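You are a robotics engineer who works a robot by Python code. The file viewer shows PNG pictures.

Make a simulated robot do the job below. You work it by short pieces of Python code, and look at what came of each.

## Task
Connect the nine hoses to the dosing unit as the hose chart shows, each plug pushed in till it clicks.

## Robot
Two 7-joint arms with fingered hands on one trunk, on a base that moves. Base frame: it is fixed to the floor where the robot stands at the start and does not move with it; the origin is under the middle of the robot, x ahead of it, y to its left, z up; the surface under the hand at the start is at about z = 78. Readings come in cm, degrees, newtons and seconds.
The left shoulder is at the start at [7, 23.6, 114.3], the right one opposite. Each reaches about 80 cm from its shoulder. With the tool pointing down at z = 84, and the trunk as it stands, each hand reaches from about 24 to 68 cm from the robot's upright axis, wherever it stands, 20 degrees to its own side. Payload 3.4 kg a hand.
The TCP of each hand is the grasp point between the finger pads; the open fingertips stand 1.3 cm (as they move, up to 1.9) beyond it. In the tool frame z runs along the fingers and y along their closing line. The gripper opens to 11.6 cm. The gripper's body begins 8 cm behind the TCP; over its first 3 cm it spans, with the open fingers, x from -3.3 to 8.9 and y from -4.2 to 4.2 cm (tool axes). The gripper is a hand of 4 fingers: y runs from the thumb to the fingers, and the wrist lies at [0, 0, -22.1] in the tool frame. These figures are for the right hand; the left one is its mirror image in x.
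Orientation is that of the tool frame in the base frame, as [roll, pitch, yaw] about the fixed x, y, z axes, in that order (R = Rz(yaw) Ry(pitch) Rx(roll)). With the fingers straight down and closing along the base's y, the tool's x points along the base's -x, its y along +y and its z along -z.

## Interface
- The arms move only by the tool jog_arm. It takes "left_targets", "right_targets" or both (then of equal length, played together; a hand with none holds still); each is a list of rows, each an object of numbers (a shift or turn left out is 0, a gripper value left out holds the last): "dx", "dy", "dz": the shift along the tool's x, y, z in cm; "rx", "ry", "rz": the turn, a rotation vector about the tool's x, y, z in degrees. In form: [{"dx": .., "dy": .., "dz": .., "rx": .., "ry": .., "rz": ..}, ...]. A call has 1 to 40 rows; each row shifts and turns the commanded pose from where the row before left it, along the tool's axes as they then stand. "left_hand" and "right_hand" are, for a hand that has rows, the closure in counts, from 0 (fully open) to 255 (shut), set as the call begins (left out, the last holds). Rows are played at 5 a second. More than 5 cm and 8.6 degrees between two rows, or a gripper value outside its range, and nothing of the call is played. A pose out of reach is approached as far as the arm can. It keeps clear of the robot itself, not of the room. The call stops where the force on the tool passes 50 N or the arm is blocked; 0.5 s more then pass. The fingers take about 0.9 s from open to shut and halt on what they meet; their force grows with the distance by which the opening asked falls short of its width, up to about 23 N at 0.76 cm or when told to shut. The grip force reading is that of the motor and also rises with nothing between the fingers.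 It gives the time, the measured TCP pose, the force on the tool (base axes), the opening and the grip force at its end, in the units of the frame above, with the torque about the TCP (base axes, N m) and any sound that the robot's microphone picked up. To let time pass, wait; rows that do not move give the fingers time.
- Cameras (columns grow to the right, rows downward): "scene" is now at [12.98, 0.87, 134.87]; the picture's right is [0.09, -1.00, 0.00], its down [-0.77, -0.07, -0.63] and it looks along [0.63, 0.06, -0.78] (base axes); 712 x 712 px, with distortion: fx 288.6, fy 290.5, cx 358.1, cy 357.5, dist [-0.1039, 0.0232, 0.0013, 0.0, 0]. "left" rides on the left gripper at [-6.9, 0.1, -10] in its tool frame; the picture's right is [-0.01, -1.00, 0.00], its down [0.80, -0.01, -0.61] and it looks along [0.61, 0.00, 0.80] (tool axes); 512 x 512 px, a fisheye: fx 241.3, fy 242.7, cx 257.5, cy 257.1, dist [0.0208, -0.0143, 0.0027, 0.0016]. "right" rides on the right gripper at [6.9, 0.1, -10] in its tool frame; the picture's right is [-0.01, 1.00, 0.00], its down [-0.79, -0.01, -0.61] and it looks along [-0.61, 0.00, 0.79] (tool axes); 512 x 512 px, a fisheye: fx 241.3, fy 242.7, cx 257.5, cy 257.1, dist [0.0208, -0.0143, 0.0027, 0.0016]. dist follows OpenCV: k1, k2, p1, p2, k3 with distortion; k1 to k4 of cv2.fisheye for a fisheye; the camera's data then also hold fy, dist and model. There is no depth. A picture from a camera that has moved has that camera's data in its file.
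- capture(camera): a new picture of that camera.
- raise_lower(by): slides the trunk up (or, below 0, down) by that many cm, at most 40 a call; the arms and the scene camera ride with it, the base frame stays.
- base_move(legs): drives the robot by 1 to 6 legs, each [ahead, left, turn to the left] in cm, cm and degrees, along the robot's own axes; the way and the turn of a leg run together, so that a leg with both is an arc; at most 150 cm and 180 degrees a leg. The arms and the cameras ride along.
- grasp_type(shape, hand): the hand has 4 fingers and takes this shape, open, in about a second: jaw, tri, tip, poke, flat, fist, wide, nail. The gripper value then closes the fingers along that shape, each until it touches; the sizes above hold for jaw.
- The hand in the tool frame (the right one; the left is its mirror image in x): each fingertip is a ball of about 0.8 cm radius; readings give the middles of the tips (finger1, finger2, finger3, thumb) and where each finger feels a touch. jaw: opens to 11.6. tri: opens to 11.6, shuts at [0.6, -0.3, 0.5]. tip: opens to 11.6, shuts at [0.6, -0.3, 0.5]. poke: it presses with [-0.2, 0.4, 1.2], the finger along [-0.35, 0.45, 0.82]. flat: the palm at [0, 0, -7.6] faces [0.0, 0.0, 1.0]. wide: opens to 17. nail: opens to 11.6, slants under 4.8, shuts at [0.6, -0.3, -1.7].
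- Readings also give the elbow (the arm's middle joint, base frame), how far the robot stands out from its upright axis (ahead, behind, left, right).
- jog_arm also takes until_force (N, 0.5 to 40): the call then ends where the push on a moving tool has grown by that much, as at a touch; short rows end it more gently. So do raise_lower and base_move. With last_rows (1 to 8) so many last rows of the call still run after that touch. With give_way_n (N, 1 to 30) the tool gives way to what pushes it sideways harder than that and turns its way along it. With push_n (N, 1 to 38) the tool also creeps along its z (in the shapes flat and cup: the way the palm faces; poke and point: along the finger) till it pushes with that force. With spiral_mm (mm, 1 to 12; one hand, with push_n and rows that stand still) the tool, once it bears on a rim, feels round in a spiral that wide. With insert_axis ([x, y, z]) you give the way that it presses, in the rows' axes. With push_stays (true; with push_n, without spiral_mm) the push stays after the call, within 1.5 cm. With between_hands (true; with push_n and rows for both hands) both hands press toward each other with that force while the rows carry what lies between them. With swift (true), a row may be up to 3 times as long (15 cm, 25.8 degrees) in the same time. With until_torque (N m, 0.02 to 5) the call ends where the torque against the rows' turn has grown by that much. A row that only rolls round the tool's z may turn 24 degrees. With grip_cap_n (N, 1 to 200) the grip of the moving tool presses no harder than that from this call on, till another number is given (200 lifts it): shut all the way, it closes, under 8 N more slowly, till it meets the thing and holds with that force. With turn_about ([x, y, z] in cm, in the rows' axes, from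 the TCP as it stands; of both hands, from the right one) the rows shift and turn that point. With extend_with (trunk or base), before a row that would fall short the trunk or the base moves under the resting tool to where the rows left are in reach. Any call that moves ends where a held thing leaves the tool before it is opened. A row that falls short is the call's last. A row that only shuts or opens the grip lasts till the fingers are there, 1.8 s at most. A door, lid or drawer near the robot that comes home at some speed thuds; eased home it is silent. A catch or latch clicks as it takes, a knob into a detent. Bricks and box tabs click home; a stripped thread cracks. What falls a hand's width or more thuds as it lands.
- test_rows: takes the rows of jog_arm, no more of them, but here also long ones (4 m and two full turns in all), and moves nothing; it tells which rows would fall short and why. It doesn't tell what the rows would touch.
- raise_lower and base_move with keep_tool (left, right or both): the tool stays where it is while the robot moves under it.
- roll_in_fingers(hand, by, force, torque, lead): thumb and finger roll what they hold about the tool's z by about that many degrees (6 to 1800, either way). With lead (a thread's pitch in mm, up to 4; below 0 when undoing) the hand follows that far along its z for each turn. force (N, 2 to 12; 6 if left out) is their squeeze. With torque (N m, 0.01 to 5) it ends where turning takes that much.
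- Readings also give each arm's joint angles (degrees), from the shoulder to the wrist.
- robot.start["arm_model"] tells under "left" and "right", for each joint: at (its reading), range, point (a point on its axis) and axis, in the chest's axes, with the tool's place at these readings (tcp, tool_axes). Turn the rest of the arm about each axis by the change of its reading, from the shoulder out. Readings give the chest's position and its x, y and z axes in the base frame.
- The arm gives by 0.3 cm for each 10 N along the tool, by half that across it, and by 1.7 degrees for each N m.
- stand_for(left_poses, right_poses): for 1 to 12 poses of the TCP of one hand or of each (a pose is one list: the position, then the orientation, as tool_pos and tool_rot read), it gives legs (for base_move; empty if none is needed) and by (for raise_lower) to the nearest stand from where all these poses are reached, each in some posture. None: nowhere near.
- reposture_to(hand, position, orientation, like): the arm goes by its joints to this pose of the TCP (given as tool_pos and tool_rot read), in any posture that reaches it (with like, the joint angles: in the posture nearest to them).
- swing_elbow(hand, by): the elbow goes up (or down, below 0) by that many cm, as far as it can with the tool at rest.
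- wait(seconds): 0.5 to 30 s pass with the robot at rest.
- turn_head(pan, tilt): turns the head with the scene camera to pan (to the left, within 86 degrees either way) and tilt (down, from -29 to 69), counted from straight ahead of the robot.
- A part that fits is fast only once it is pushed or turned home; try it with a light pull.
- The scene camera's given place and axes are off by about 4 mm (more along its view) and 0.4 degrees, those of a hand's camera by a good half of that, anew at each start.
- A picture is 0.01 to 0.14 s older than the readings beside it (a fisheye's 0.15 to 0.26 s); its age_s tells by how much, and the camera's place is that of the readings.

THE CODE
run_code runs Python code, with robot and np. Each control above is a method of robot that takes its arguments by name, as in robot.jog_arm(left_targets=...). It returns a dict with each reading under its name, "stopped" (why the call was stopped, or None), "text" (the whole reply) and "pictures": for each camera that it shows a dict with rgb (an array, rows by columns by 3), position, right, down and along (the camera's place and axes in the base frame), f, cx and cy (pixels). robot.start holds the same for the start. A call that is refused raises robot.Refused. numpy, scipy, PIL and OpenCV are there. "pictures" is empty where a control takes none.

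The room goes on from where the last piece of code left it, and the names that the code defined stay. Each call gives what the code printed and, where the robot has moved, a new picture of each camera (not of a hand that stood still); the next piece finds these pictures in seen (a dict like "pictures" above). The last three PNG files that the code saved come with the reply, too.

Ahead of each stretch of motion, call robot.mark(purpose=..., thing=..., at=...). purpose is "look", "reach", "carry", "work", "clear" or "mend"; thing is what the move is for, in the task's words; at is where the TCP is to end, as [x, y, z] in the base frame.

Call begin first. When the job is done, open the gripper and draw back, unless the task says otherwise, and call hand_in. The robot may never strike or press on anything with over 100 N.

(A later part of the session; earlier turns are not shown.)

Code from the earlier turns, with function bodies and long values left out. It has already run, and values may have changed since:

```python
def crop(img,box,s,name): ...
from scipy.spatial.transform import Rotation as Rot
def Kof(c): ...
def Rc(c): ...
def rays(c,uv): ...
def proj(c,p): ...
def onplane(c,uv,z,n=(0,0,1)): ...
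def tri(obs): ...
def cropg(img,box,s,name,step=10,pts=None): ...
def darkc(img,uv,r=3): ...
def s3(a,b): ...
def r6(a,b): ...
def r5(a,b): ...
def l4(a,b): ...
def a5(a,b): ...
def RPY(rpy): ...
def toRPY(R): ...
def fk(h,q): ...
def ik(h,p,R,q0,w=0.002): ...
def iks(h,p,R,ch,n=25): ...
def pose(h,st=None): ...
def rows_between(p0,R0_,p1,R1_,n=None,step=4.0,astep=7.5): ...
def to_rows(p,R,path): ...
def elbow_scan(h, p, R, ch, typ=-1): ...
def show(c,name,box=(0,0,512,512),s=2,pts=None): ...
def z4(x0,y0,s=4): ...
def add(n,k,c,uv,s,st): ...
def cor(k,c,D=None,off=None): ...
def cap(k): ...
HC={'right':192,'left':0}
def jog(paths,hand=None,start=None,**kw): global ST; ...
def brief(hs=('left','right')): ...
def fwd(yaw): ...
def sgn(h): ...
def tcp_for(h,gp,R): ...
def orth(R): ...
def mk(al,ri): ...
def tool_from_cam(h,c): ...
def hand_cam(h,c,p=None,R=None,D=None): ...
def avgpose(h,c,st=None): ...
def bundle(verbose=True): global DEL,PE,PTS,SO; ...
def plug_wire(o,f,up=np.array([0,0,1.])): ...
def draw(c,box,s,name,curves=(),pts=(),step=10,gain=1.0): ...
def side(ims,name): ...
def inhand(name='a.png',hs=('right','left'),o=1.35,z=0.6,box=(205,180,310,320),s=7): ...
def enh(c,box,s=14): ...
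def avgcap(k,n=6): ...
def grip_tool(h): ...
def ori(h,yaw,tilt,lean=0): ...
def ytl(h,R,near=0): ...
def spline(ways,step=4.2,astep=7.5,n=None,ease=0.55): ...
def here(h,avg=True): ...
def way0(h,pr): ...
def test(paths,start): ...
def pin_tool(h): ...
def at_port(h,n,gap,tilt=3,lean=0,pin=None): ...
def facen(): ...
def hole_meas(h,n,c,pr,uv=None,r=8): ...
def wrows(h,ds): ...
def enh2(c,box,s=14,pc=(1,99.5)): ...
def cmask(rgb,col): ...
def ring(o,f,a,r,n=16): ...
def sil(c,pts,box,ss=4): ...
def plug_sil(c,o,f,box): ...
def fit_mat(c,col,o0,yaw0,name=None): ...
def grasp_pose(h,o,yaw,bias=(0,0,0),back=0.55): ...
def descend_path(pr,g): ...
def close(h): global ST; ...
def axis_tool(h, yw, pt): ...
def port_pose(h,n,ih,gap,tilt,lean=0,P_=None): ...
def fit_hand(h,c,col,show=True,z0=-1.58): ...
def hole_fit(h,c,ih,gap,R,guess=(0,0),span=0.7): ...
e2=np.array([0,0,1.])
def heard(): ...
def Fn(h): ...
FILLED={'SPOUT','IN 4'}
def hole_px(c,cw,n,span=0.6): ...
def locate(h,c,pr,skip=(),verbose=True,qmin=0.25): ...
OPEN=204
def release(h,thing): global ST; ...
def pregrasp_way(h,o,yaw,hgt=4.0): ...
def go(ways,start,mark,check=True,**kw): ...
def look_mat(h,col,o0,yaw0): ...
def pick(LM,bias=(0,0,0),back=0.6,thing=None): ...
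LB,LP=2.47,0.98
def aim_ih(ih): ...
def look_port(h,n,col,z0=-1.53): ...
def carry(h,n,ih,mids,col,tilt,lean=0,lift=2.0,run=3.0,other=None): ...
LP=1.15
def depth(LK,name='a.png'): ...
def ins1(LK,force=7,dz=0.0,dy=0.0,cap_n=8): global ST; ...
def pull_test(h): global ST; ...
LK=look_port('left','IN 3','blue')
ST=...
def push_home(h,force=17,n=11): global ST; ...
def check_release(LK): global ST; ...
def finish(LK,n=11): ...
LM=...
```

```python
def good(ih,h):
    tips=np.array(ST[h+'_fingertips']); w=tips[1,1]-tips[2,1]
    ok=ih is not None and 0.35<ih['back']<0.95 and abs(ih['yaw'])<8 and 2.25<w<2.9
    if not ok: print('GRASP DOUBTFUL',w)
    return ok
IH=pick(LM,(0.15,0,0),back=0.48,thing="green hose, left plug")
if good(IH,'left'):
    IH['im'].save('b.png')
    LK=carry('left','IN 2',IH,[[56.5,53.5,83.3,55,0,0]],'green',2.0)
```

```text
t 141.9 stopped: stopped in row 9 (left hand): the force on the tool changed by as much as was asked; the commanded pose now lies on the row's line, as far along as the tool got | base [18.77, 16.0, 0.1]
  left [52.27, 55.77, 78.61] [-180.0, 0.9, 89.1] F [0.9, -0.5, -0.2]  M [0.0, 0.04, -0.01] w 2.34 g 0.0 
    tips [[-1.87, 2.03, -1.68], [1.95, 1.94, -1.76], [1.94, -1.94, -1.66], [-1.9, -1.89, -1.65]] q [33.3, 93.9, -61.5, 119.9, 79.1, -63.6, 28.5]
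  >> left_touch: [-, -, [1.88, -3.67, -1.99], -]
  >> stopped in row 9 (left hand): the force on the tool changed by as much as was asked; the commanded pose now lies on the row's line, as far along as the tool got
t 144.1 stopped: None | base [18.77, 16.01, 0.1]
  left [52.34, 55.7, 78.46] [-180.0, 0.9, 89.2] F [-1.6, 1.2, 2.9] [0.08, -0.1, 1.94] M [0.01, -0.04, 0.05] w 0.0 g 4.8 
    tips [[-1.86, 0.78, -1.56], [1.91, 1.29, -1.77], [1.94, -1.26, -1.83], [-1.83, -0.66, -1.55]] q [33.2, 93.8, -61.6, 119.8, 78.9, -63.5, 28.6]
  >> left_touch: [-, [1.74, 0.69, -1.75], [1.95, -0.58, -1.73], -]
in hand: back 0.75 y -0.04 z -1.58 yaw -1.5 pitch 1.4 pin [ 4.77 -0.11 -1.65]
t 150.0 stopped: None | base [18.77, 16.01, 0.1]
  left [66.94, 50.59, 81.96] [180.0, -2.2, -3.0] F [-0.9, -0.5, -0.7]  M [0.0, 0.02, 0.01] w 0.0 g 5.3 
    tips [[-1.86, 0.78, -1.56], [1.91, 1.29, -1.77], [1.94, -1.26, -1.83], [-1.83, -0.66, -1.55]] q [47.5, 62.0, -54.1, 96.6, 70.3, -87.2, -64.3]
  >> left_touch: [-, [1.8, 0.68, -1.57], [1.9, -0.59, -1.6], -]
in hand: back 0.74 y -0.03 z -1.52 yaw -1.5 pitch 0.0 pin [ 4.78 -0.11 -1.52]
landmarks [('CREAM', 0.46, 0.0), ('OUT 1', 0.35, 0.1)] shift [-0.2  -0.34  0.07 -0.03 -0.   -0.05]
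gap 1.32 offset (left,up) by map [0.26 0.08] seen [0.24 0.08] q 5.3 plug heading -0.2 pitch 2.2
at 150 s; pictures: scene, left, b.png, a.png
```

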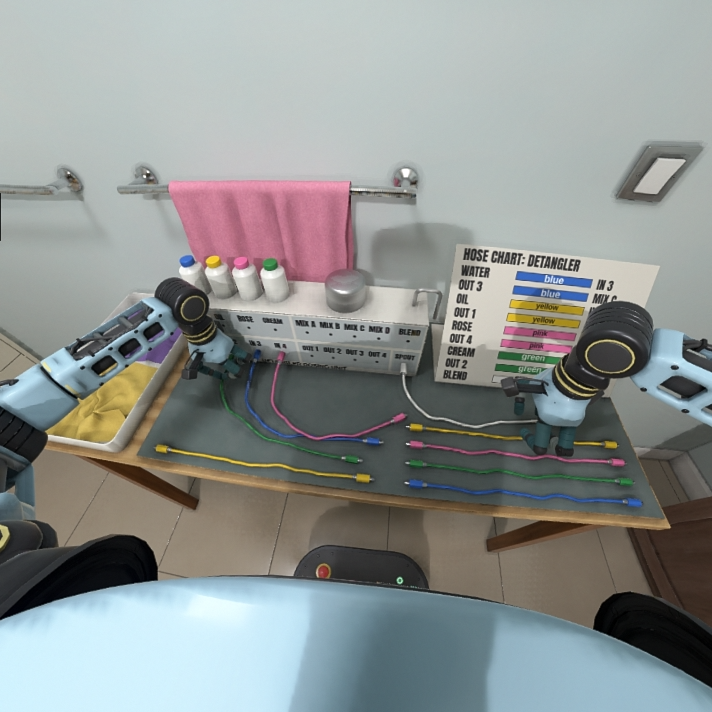

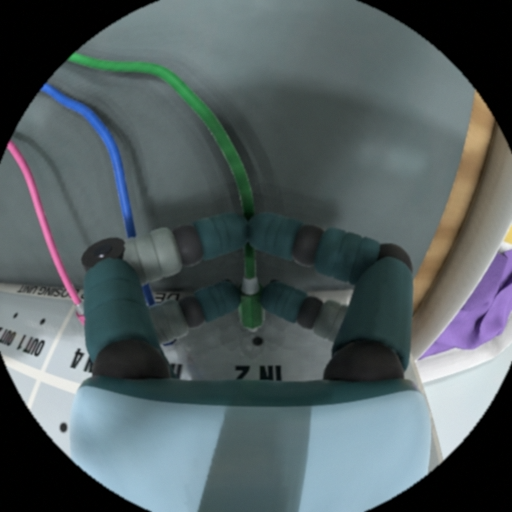

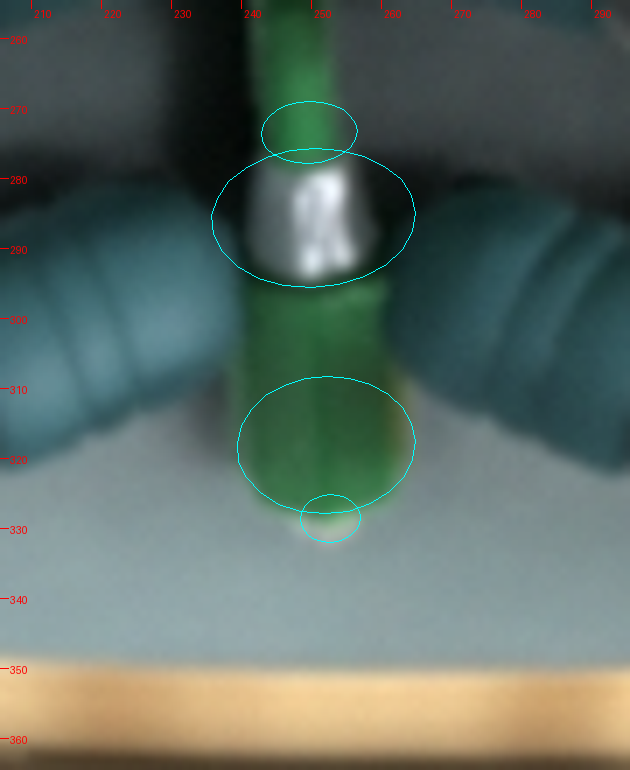

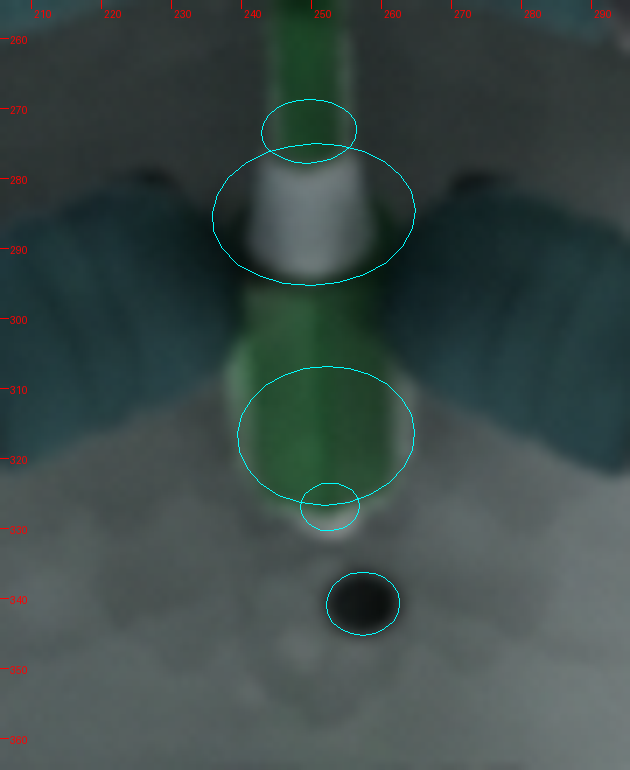

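```python
d=ins1(LK,dz=-0.06)
done=d>0.27 and finish(LK)
if done:
    start={'left':here('left')}; l0=way0('left',start['left'])
    oB=PTS['yLl']-1.2*fwd(88.6); end=pregrasp_way('left',oB,88.6)
    go({'left':[l0,[l0[0]-.4,l0[1],l0[2]+2.3]+l0[3:],[62,51.5,85.5,20,1,0],[51.5,55,84,77,-1,0],end]},start,dict(purpose="reach",thing="yellow hose, left plug",at=[float(a) for a in np.round(end[:3],1)]))
    LM=look_mat('left','yellow',oB,88.6)
```

```text
t 152.8 stopped: stopped in row 11 (left hand): the force on the tool changed by as much as was asked; the commanded pose now lies on the row's line, as far along as the tool got | base [18.77, 16.01, 0.1]
  left [68.46, 50.67, 81.93] [-179.9, -2.4, -3.0] F [-3.3, -0.3, -0.3]  M [-0.05, -0.12, 0.0] w 0.0 g 7.7 
    tips [[-1.86, 0.78, -1.56], [1.89, 1.24, -1.84], [1.94, -1.26, -1.83], [-1.83, -0.66, -1.55]] q [49.2, 58.9, -54.2, 92.1, 69.2, -87.7, -66.3]
  >> left_touch: [-, [1.8, 0.7, -1.64], [1.86, -0.54, -1.65], -]
  >> stopped in row 11 (left hand): the force on the tool changed by as much as was asked; the commanded pose now lies on the row's line, as far along as the tool got
in hand: back 0.75 y -0.04 z -1.50 yaw -2.8 pitch 1.3 pin [ 4.77 -0.17 -1.56]
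landmarks [('OUT 1', array([ 29.37, 308.63]), 0.3289102613925934)]
depth 0.43 (by travel 0.25) pin off axis [ 0.01  0.3  -0.03] landmarks 1
t 155.3 stopped: stopped in row 10 (left hand): the force on the tool changed by as much as was asked; the commanded pose now lies on the row's line, as far along as the tool got | base [18.78, 16.0, 0.1]
  left [68.82, 50.69, 81.96] [-179.8, -2.5, -3.3] F [-9.8, -0.1, 1.7]  M [-0.03, -0.18, -0.01] w 0.0 g 14.3 
    tips [[-1.84, 0.77, -1.56], [1.89, 1.24, -1.84], [1.97, -1.12, -1.87], [-1.83, -0.66, -1.55]] q [49.5, 58.1, -54.3, 91.0, 68.7, -87.9, -67.0]
  >> left_touch: [-, [1.85, 0.71, -1.69], [1.89, -0.63, -1.68], -]
  >> stopped in row 10 (left hand): the force on the tool changed by as much as was asked; the commanded pose now lies on the row's line, as far along as the tool got
in hand: back 0.92 y -0.05 z -1.50 yaw -2.0 pitch 2.4 pin [ 4.6  -0.14 -1.62]
landmarks [('OUT 1', array([ 27.73, 308.18]), 0.33552026748657227)]
depth 0.52 (by travel 0.52) pin off axis [0.01 0.27 0.04] landmarks 1
NO SNAP
at 155 s; pictures: scene, left, a.png, b.png
```

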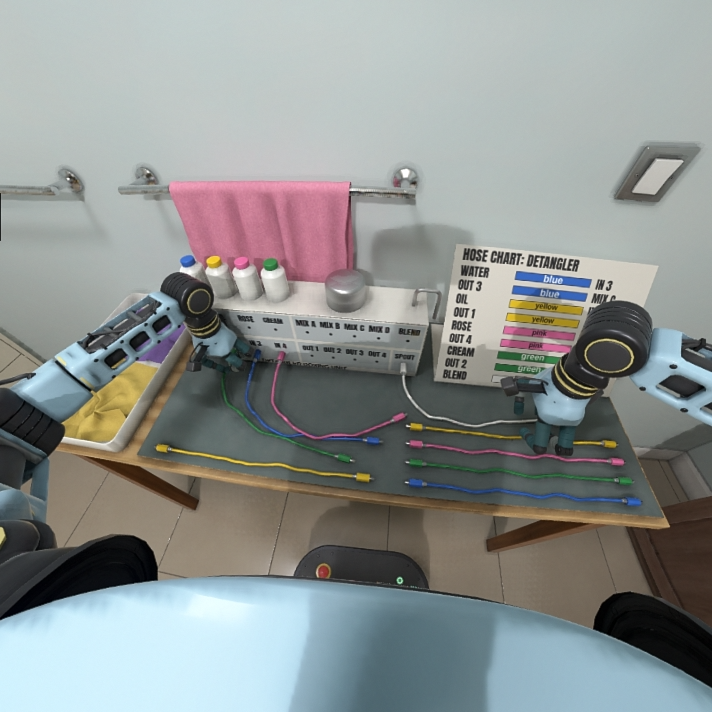

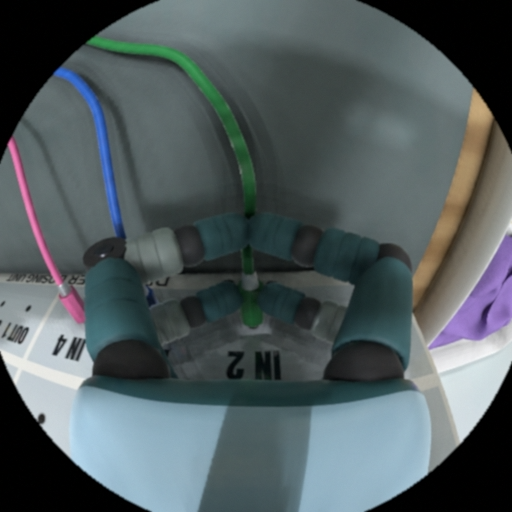

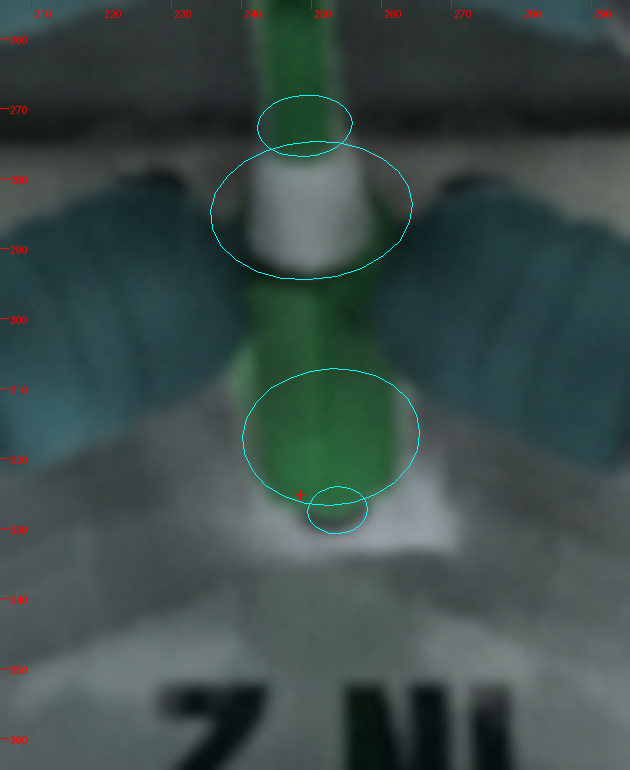

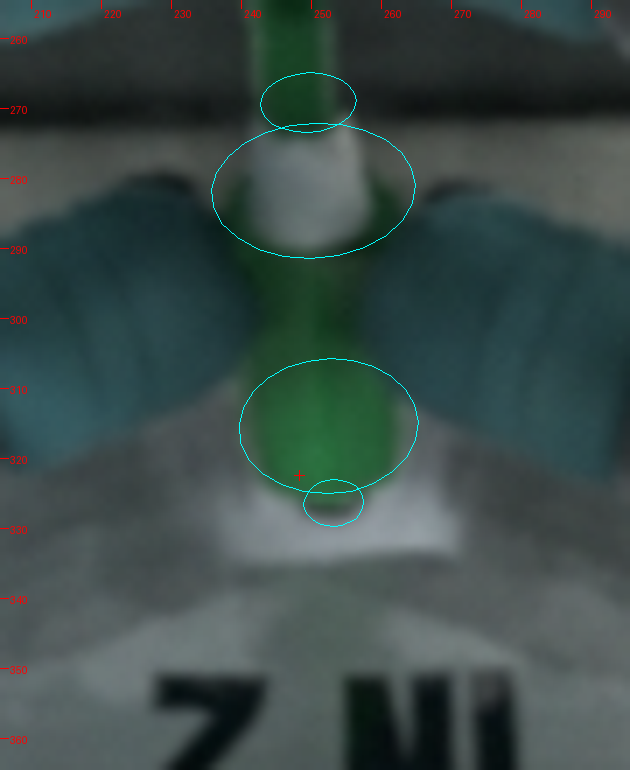

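```python
def rel_path(h,steps):
    """steps: list of (world shift of the pinch point, extra tilt deg, extra yaw deg), cumulative from now"""
    p,R=pose(h); g=p+R@grip_tool(h); out=[]; e1=np.cross([0,0,1.],facen())
    for d,t,y in steps:
        R1_=Rot.from_rotvec(np.radians(y)*np.array([0,0,1.])).as_matrix()@Rot.from_rotvec(-np.radians(t)*e1).as_matrix()@R
        out.append((g+np.array(d)-R1_@grip_tool(h),R1_))
    return out
n_=facen()
robot.mark(purpose="mend",thing="green hose plug in IN 2",at=ST['left_tool_pos'])
jog({'left':rel_path('left',[(-n_*0.25+e2*0.08,-0.6,0),(-n_*0.42+e2*0.2,-1.3,0),(-n_*0.42+e2*0.3,-2,0),(-n_*0.42+e2*0.3,-2,0),(-n_*0.42+e2*0.3,-2,0)])})
brief(('left',)); depth(LK)
```

```text
t 156.7 stopped: None | base [18.77, 16.01, 0.1]
  left [68.6, 50.53, 82.45] [179.8, -0.1, -3.2] F [-1.3, -0.1, 1.4] [-0.71, 0.56, 0.87] M [0.05, -0.08, 0.02] w 0.0 g 4.7 
    tips [[-1.99, 0.8, -1.66], [2.0, 1.07, -1.81], [1.88, -1.07, -1.86], [-1.83, -0.66, -1.55]] q [50.7, 57.3, -54.2, 89.8, 70.0, -90.8, -67.4]
  >> left_touch: [-, [1.91, 0.63, -1.56], [1.94, -0.55, -1.52], -]
in hand: back 1.08 y -0.05 z -1.50 yaw -5.8 pitch 0.5 pin [ 4.42 -0.31 -1.52]
depth 0.16 (by travel 0.26) pin off axis [0.   0.13 0.16] landmarks 2
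at 157 s; pictures: scene, left, a.png
```

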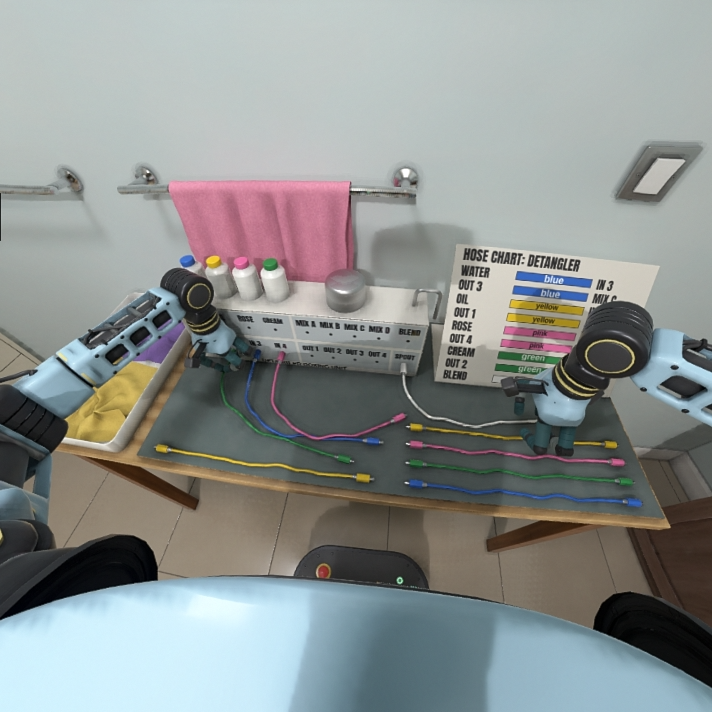

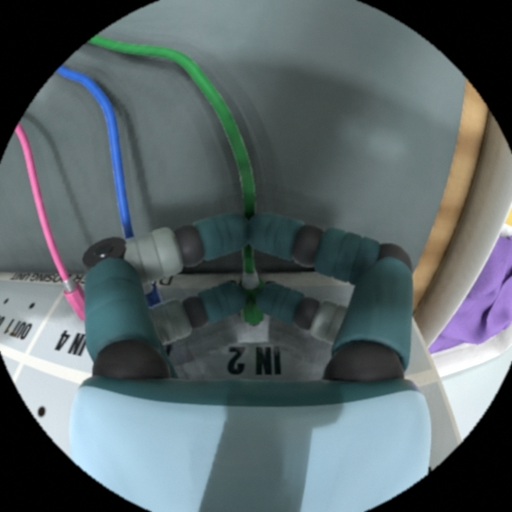

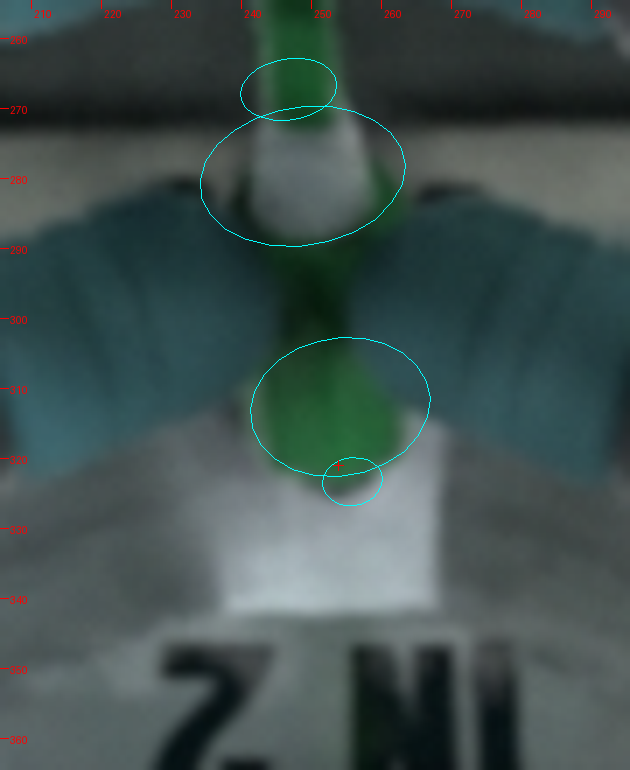

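```python
c=avgcap('left',6); pr0=avgpose('left',c); pr,ob=locate('left',c,pr0,skip=('IN 2',),qmin=0.2)
Ht=pr[1].T@(PTS['IN 2']-pr[0]); print('hole in tool',Ht,proj(hand_cam('left',c),Ht))
ct=hand_cam('left',c); ims=[]; box=(222,262,282,337); ce=enh2(ct,box)
for pt_,dep in ((0,.3),(5,.3),(10,.4)):
    f=axis_tool('left',-2,pt_); o=Ht+f*(dep-LB-LP)
    print(pt_,'pinch z',(o+f*(1.9-o[0]))[2],'back',1.9-o[0])
    ims.append(draw(ce,box,8,None,plug_wire(o,f),step=10))
side(ims,'a.png')
draw(hand_cam('left',c,*pr),(0,250,130,440),5,'b.png',plug_wire(PTS['IN 4']-facen()*(LB+0.2),facen()),[PTS['CREAM'],PTS['OUT 1']],gain=1.3)
```

```text
landmarks [('CREAM', 0.51, 0.1), ('OUT 1', 0.33, 0.1)] shift [-0.   -0.2  -0.03  0.01 -0.02  0.01]
hole in tool [ 4.26 -0.17 -1.35] [[253.84 320.95]]
0 pinch z -1.3529670124236892 back 0.9533760467587156
5 pinch z -1.145601723734309 back 0.9407501404725047
10 pinch z -0.9335281273075793 back 0.8045477289106726
at 157 s; pictures: a.png, b.png
```

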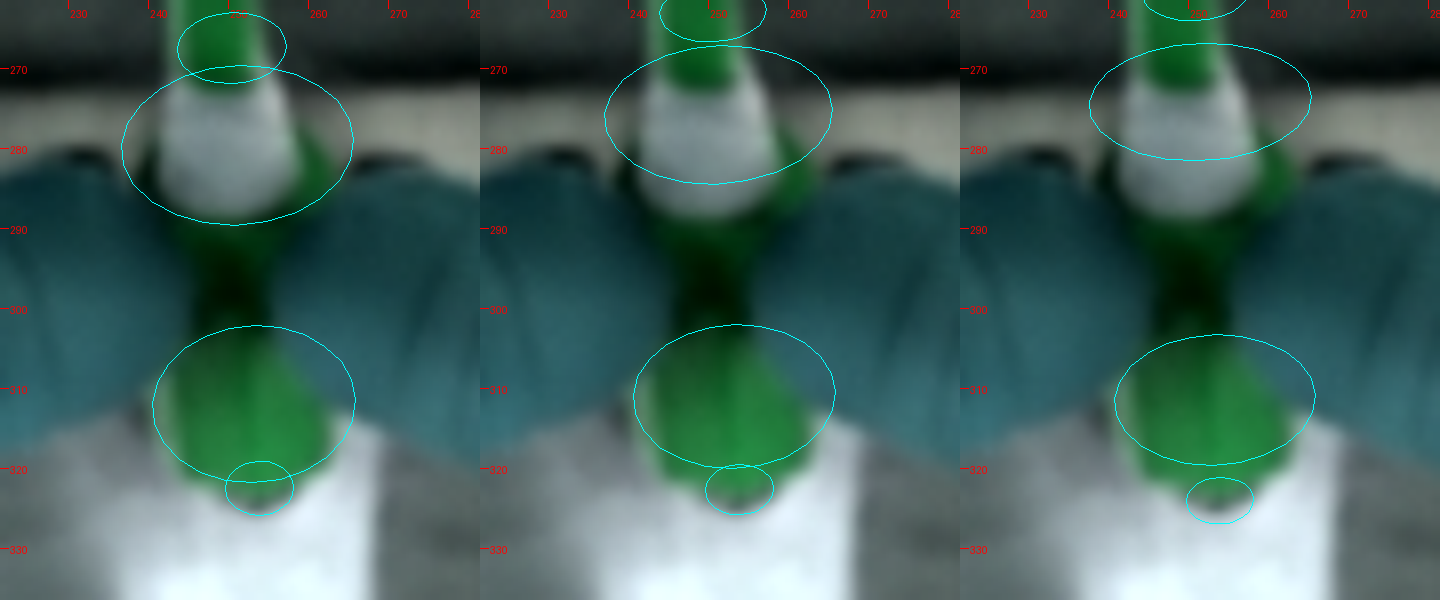

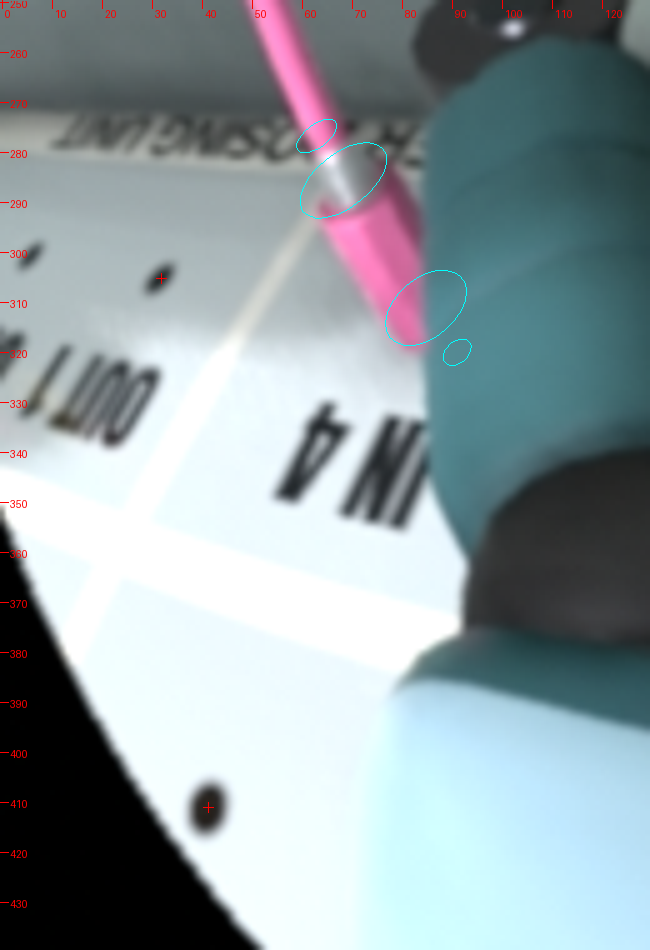

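```python
start={'left':here('left')}; l0=way0('left',start['left'])
go({'left':[l0,[l0[0]-1.3,l0[1],l0[2]-.1]+l0[3:],[64.0,51.5,80.2,4,-0.6,0],[62.6,52.0,78.85,8,-1,0]]},start,dict(purpose="mend",thing="green hose plug",at=[62.6,52,78.8]),grip_cap_n=4)
ST=robot.jog_arm(left_targets=[dict(dz=0.12),{}],left_hand=OPEN); HC['left']=OPEN
brief(('left',))
p,R=pose('left'); LM=look_mat('left','green',p+R@np.array([1.05,0,-1.5]),8)
```

```text
t 157.8 stopped: None | base [18.78, 16.0, 0.1]
  left [62.81, 51.8, 79.07] [-179.6, 0.4, 8.0] F [6.3, -0.5, 10.5]  M [0.03, -0.17, 0.0] w 0.0 g 4.0 
    tips [[-1.99, 0.8, -1.66], [1.9, 0.9, -2.09], [1.96, -0.84, -2.12], [-1.83, -0.66, -1.55]] q [40.3, 67.6, -53.5, 101.4, 71.1, -83.5, -52.9]
  >> left_touch: [-, [2.06, 0.55, -1.19], [2.11, -0.39, -1.31], -]
t 158.9 stopped: None | base [18.76, 16.01, 0.1]
  left [62.56, 51.99, 78.65] [-179.5, 1.1, 7.9] F [-0.2, 0.4, -0.4]  M [0.02, -0.03, -0.03] w 2.3 g 0.0 
    tips [[-1.89, 2.05, -1.64], [1.88, 2.06, -1.66], [1.92, -1.94, -1.76], [-1.79, -1.98, -1.68]] q [40.0, 67.4, -53.8, 101.1, 71.1, -83.5, -53.1]
plug [64.27 52.17 80.09] 7.2 score -0.98 vs expected [0.64 0.04]
at 159 s; pictures: scene, left, a.png
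```

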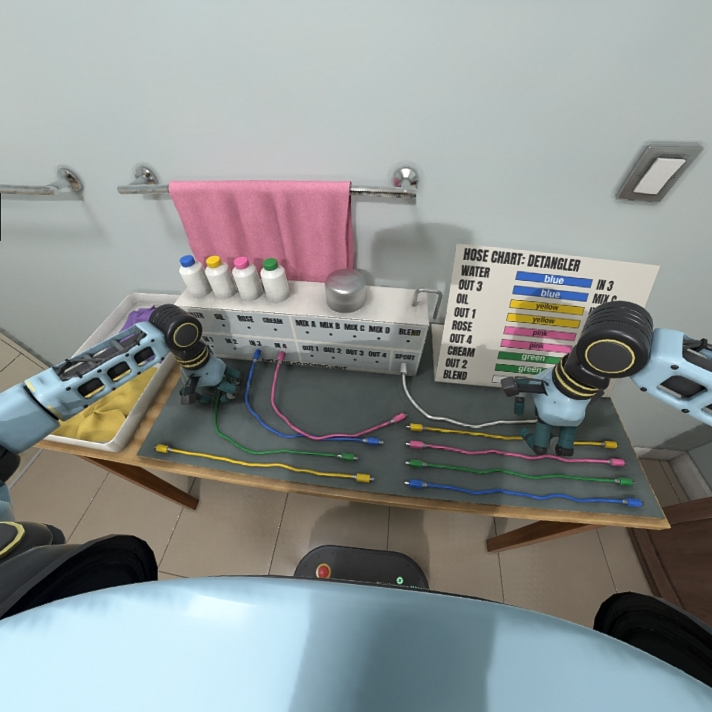

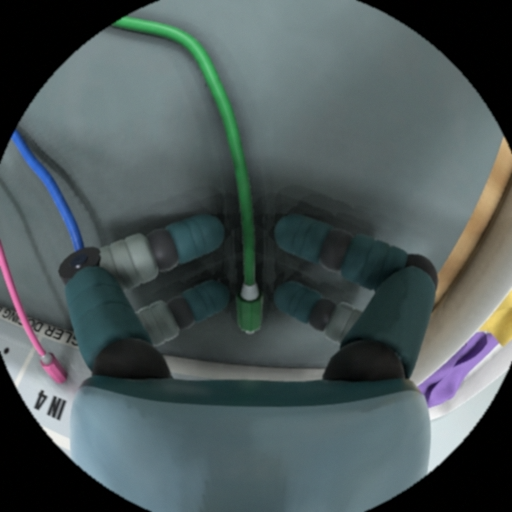

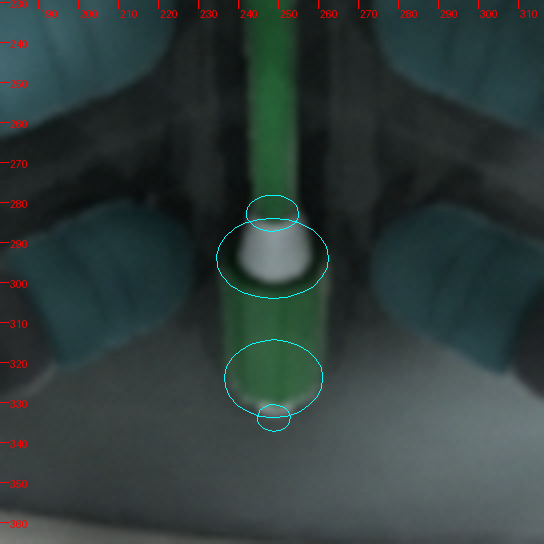

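```python
robot.mark(purpose="mend",thing="green hose plug",at=[63.0,52.05,78.4])
ST=robot.jog_arm(left_targets=[dict(dx=0.45,dy=0.03),dict(dz=0.15),dict(dz=0.12),dict(dz=0.12),dict(dz=0.12)],until_force=2.5); brief(('left',))
close('left'); brief(('left',)); i1=fit_hand('left',cap('left'),'green')
ST=robot.jog_arm(left_targets=[{},{},{}],push_n=9); brief(('left',))
IH=fit_hand('left',cap('left'),'green'); side([i1['im'],IH['im']],'a.png')
```

```text
t 160.6 stopped: stopped in row 5 (left hand): the force on the tool changed by as much as was asked; the commanded pose now lies on the row's line, as far along as the tool got | base [18.77, 16.0, 0.1]
  left [63.08, 52.01, 78.43] [-179.7, 1.0, 7.9] F [1.0, 0.0, 0.4]  M [-0.02, 0.02, -0.03] w 2.31 g 0.1 
    tips [[-1.89, 2.05, -1.64], [1.88, 2.06, -1.66], [1.9, -2.02, -1.72], [-1.79, -1.98, -1.68]] q [40.5, 66.3, -53.8, 99.4, 70.7, -83.7, -53.9]
  >> left_touch: [-, [2.34, 1.84, -0.81], -, -]
  >> stopped in row 5 (left hand): the force on the tool changed by as much as was asked; the commanded pose now lies on the row's line, as far along as the tool got
t 162.3 stopped: None | base [18.77, 16.01, 0.1]
  left [63.04, 52.01, 78.36] [-179.6, 1.1, 7.9] F [0.6, -0.5, 0.8] [0.13, 0.42, 1.47] M [-0.03, -0.01, -0.01] w 0.16 g 5.0 
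    tips [[-1.95, 0.82, -1.61], [1.9, 1.29, -1.82], [1.92, -1.31, -1.92], [-1.87, -0.7, -1.71]] q [40.4, 66.2, -53.8, 99.3, 70.7, -83.7, -53.9]
  >> left_touch: [-, [1.9, 0.63, -1.7], [1.86, -0.62, -1.7], [-1.62, -0.22, -1.13]]
in hand: back 0.74 y -0.05 z -1.57 yaw -1.8 pitch 0.5 pin [ 4.77 -0.14 -1.59]
t 163.1 stopped: None | base [18.77, 16.01, 0.1]
  left [63.04, 52.01, 78.32] [-179.5, 1.0, 7.9] F [1.7, 1.0, 8.5] [0.74, 0.15, 5.48] M [-0.05, 0.0, 0.02] w 0.19 g 5.5 
    tips [[-1.95, 0.82, -1.61], [1.95, 1.26, -1.75], [1.92, -1.31, -1.92], [-1.87, -0.7, -1.71]] q [40.3, 66.1, -53.8, 99.1, 70.6, -83.5, -54.0]
  >> left_touch: [[-1.45, 0.42, -1.02], [1.91, 0.68, -1.63], [1.84, -0.71, -1.61], [-1.44, -0.3, -1.01]]
in hand: back 0.72 y -0.05 z -1.57 yaw -1.8 pitch 0.4 pin [ 4.79 -0.14 -1.59]
at 163 s; pictures: scene, left, a.png
```

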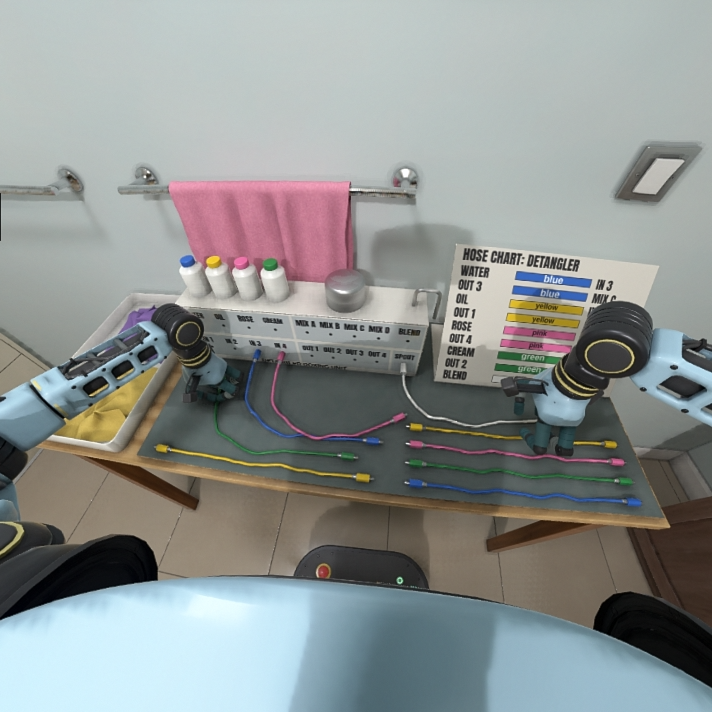

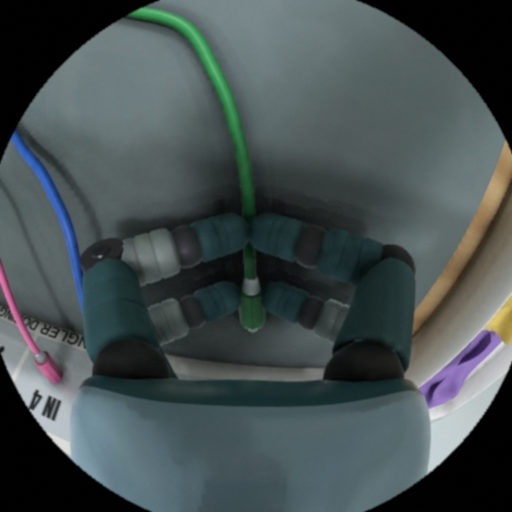

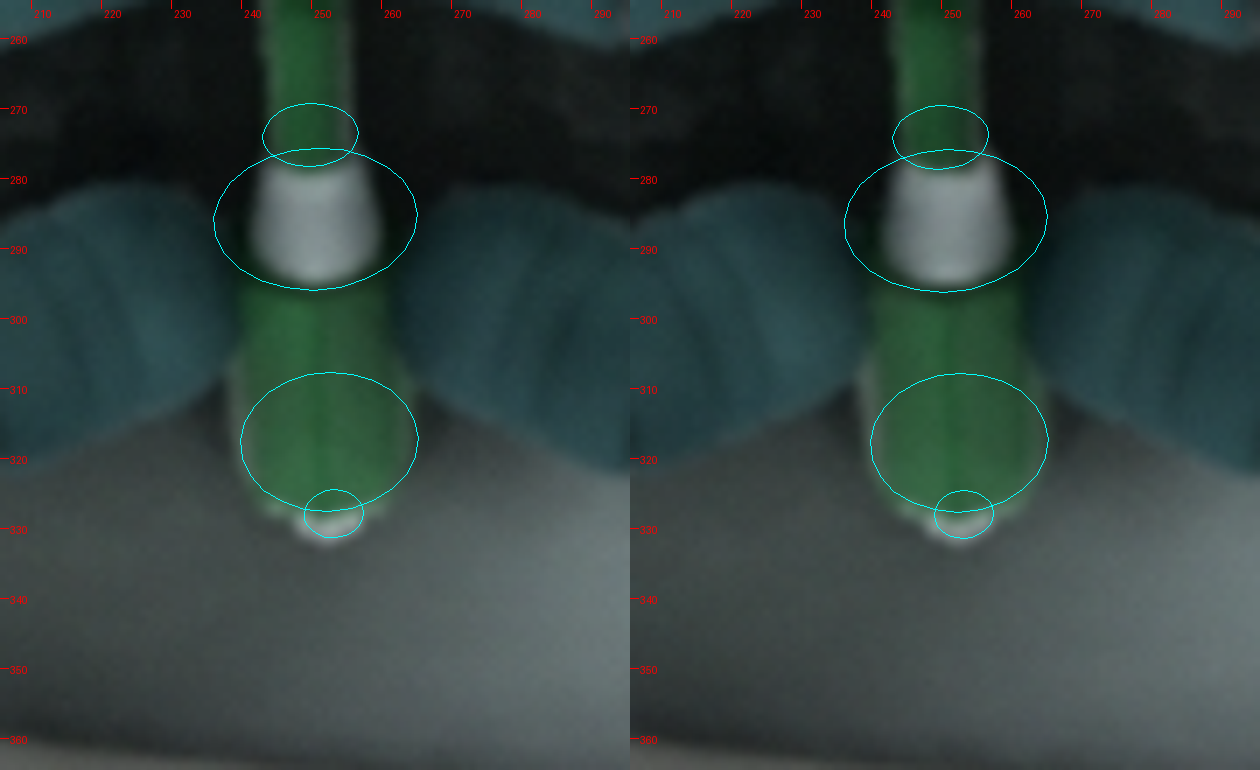

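```python
LK=carry('left','IN 2',IH,[],'green',0.3,lift=1.8,run=2.2)
```

```text
t 164.1 stopped: None | base [18.77, 16.0, 0.1]
  left [66.67, 50.57, 81.83] [179.9, -0.1, -3.1] F [0.2, -0.7, -0.1]  M [0.04, 0.03, -0.03] w 0.16 g 5.3 
    tips [[-1.95, 0.82, -1.61], [1.87, 1.31, -1.81], [1.92, -1.31, -1.92], [-1.87, -0.7, -1.71]] q [47.3, 60.5, -52.9, 94.8, 70.4, -89.9, -65.2]
  >> left_touch: [-, [1.8, 0.62, -1.66], [1.94, -0.68, -1.64], -]
in hand: back 0.75 y -0.06 z -1.52 yaw -0.4 pitch 0.1 pin [ 4.77 -0.08 -1.52]
landmarks [('CREAM', 0.47, 0.1), ('OUT 1', 0.34, 0.1)] shift [ 0.03 -0.24  0.07 -0.03 -0.01  0.  ]
gap 1.29 offset (left,up) by map [0.15 0.32] seen [0.13 0.33] q 4.7 plug heading -1.2 pitch 0.2
at 165 s; pictures: scene, left, a.png
```

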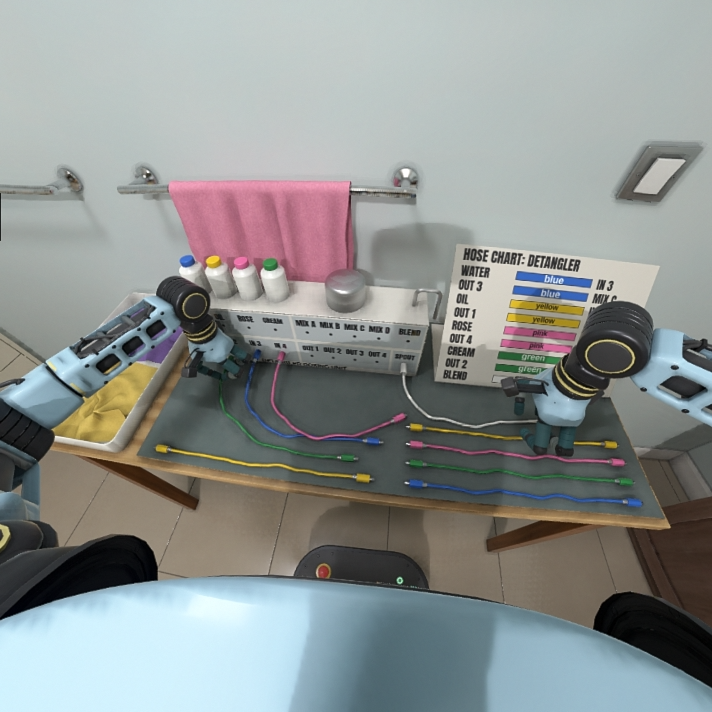

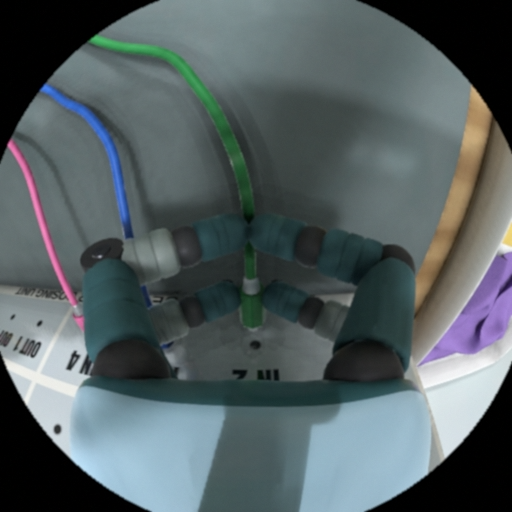

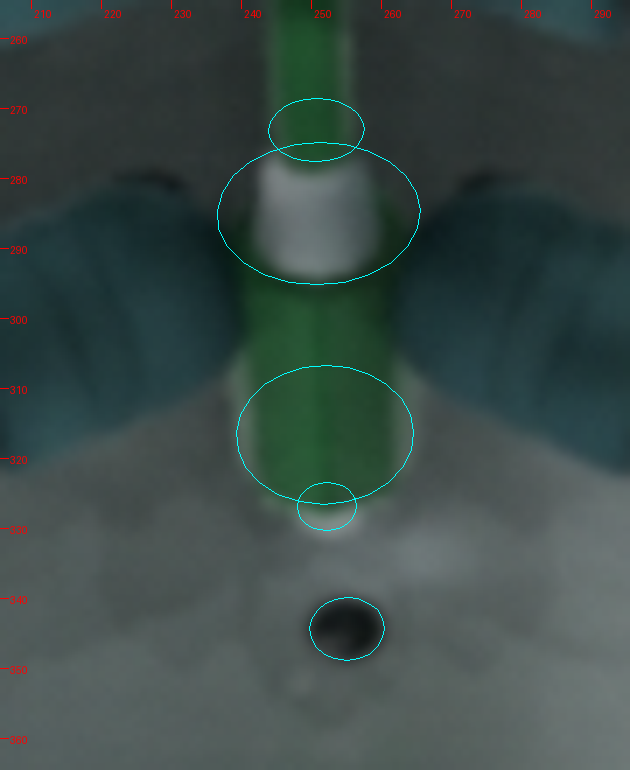

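```python
d=ins1(LK,dz=0.03,force=6,cap_n=7)
```

```text
t 168.4 stopped: stopped in row 14 (left hand): the force on the tool changed by as much as was asked; the commanded pose now lies on the row's line, as far along as the tool got | base [18.77, 16.0, 0.1]
  left [68.49, 50.42, 82.17] [179.9, -0.2, -3.0] F [-2.2, -0.1, -0.3]  M [-0.02, -0.05, 0.05] w 0.06 g 6.7 
    tips [[-1.95, 0.82, -1.61], [1.94, 1.24, -1.73], [1.93, -1.22, -1.68], [-1.87, -0.7, -1.71]] q [49.7, 56.8, -53.1, 89.8, 69.2, -91.0, -67.1]
  >> left_touch: [-, [1.76, 0.63, -1.71], [1.92, -0.71, -1.71], -]
  >> stopped in row 14 (left hand): the force on the tool changed by as much as was asked; the commanded pose now lies on the row's line, as far along as the tool got
in hand: back 0.77 y -0.07 z -1.48 yaw -4.7 pitch -0.2 pin [ 4.74 -0.3  -1.47]
landmarks [('OUT 1', array([ 29.4 , 306.33]), 0.3217058777809143)]
depth 0.44 (by travel 0.51) pin off axis [ 0.01  0.27 -0.07] landmarks 1
at 168 s; pictures: scene, left, a.png
```

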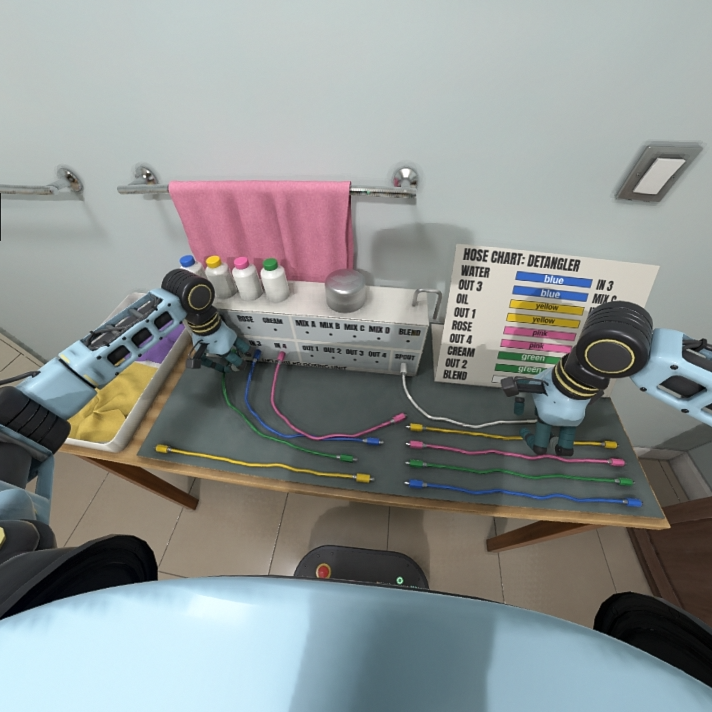

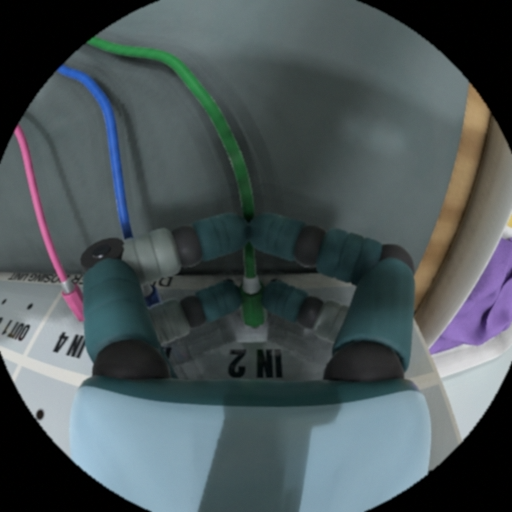

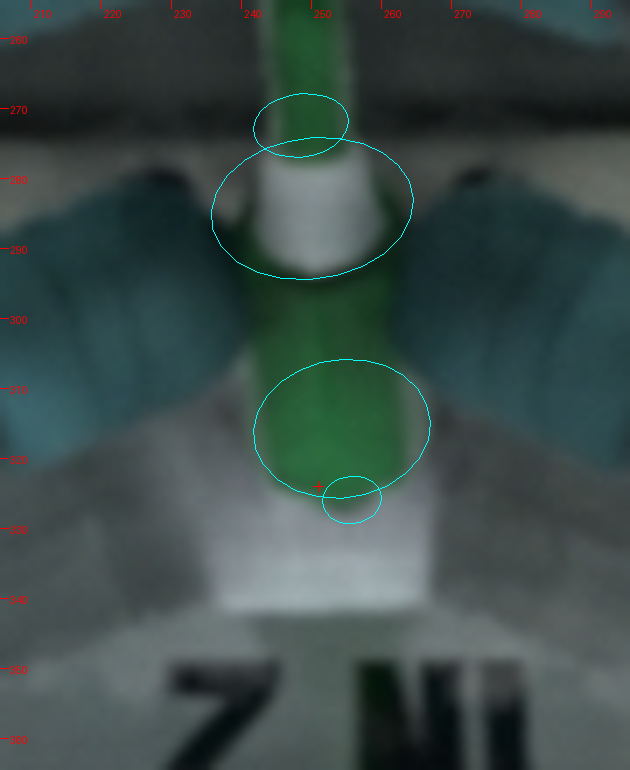

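```python
def push_home(h,force=17,n=10,lat=(0,0,0),cap_n=15):
    global ST
    lat=np.array(lat,float)
    ds=[facen()*0.03+lat]+[facen()*0.12+np.array([0,0,0.004])]*n
    ST=robot.jog_arm(**{h+'_targets':wrows(h,ds)},until_force=force,grip_cap_n=cap_n)
    brief((h,)); return any('snap' in l or 'click' in l for l in heard())
def finish(LK,n=10,lat=(0,0,0)):
    ok=push_home(LK['h'],n=n,lat=lat); d=depth(LK,'b.png')
    if not ok: print('NO SNAP'); return False
    return check_release(LK)
done=finish(LK,lat=(0,0.06,0))
if done:
    start={'left':here('left')}; l0=way0('left',start['left'])
    oB=PTS['yLl']-1.2*fwd(88.6); end=pregrasp_way('left',oB,88.6)
    go({'left':[l0,[l0[0]-.5,l0[1],l0[2]+2.3]+l0[3:],[62,51.5,85.5,20,1,0],[51.5,55,84,77,-1,0],end]},start,dict(purpose="reach",thing="yellow hose, left plug",at=[float(a) for a in np.round(end[:3],1)]))
    LM=look_mat('left','yellow',oB,88.6)
```

```text
t 170.9 stopped: None | base [18.76, 16.01, 0.1]
  left [69.29, 50.53, 82.21] [-180.0, -0.2, -3.0] F [-15.9, -1.0, -0.5]  M [0.0, -0.21, -0.04] w 0.05 g 15.1 
    tips [[-1.92, 0.75, -1.69], [1.94, 1.24, -1.73], [1.91, -1.07, -1.75], [-1.88, -0.57, -1.71]] q [50.9, 54.8, -53.4, 86.6, 68.5, -91.5, -68.5]
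  >> left_touch: [-, [1.88, 0.71, -1.71], [1.88, -0.77, -1.7], -]
  >> heard: snap
in hand: back 1.00 y -0.06 z -1.48 yaw -1.5 pitch -1.1 pin [ 4.52 -0.12 -1.43]
landmarks [('OUT 1', array([ 25.05, 299.54]), 0.30491194128990173)]
depth 1.00 (by travel 1.29) pin off axis [ 0.    0.18 -0.11] landmarks 1
pull 1.07 force 6.5 [] [68.96, 50.59, 82.44] [6.51, 0.14, 0.55]
t 178.6 stopped: None | base [18.77, 16.01, 0.1]
  left [48.24, 55.87, 82.38] [179.7, 0.9, 88.6] F [-0.7, -0.1, -0.6]  M [0.02, 0.0, 0.0] w 2.28 g 0.1 
    tips [[-1.88, 1.85, -1.68], [1.93, 2.0, -1.7], [1.86, -1.94, -1.75], [-1.95, -2.08, -1.68]] q [28.5, 108.0, -57.4, 130.6, 85.1, -58.1, 27.7]
plug [48.31 57.18 80.09] 89.7 score -2.68 vs expected [ 0.   -0.22]
at 179 s; pictures: scene, left, b.png, a.png
```

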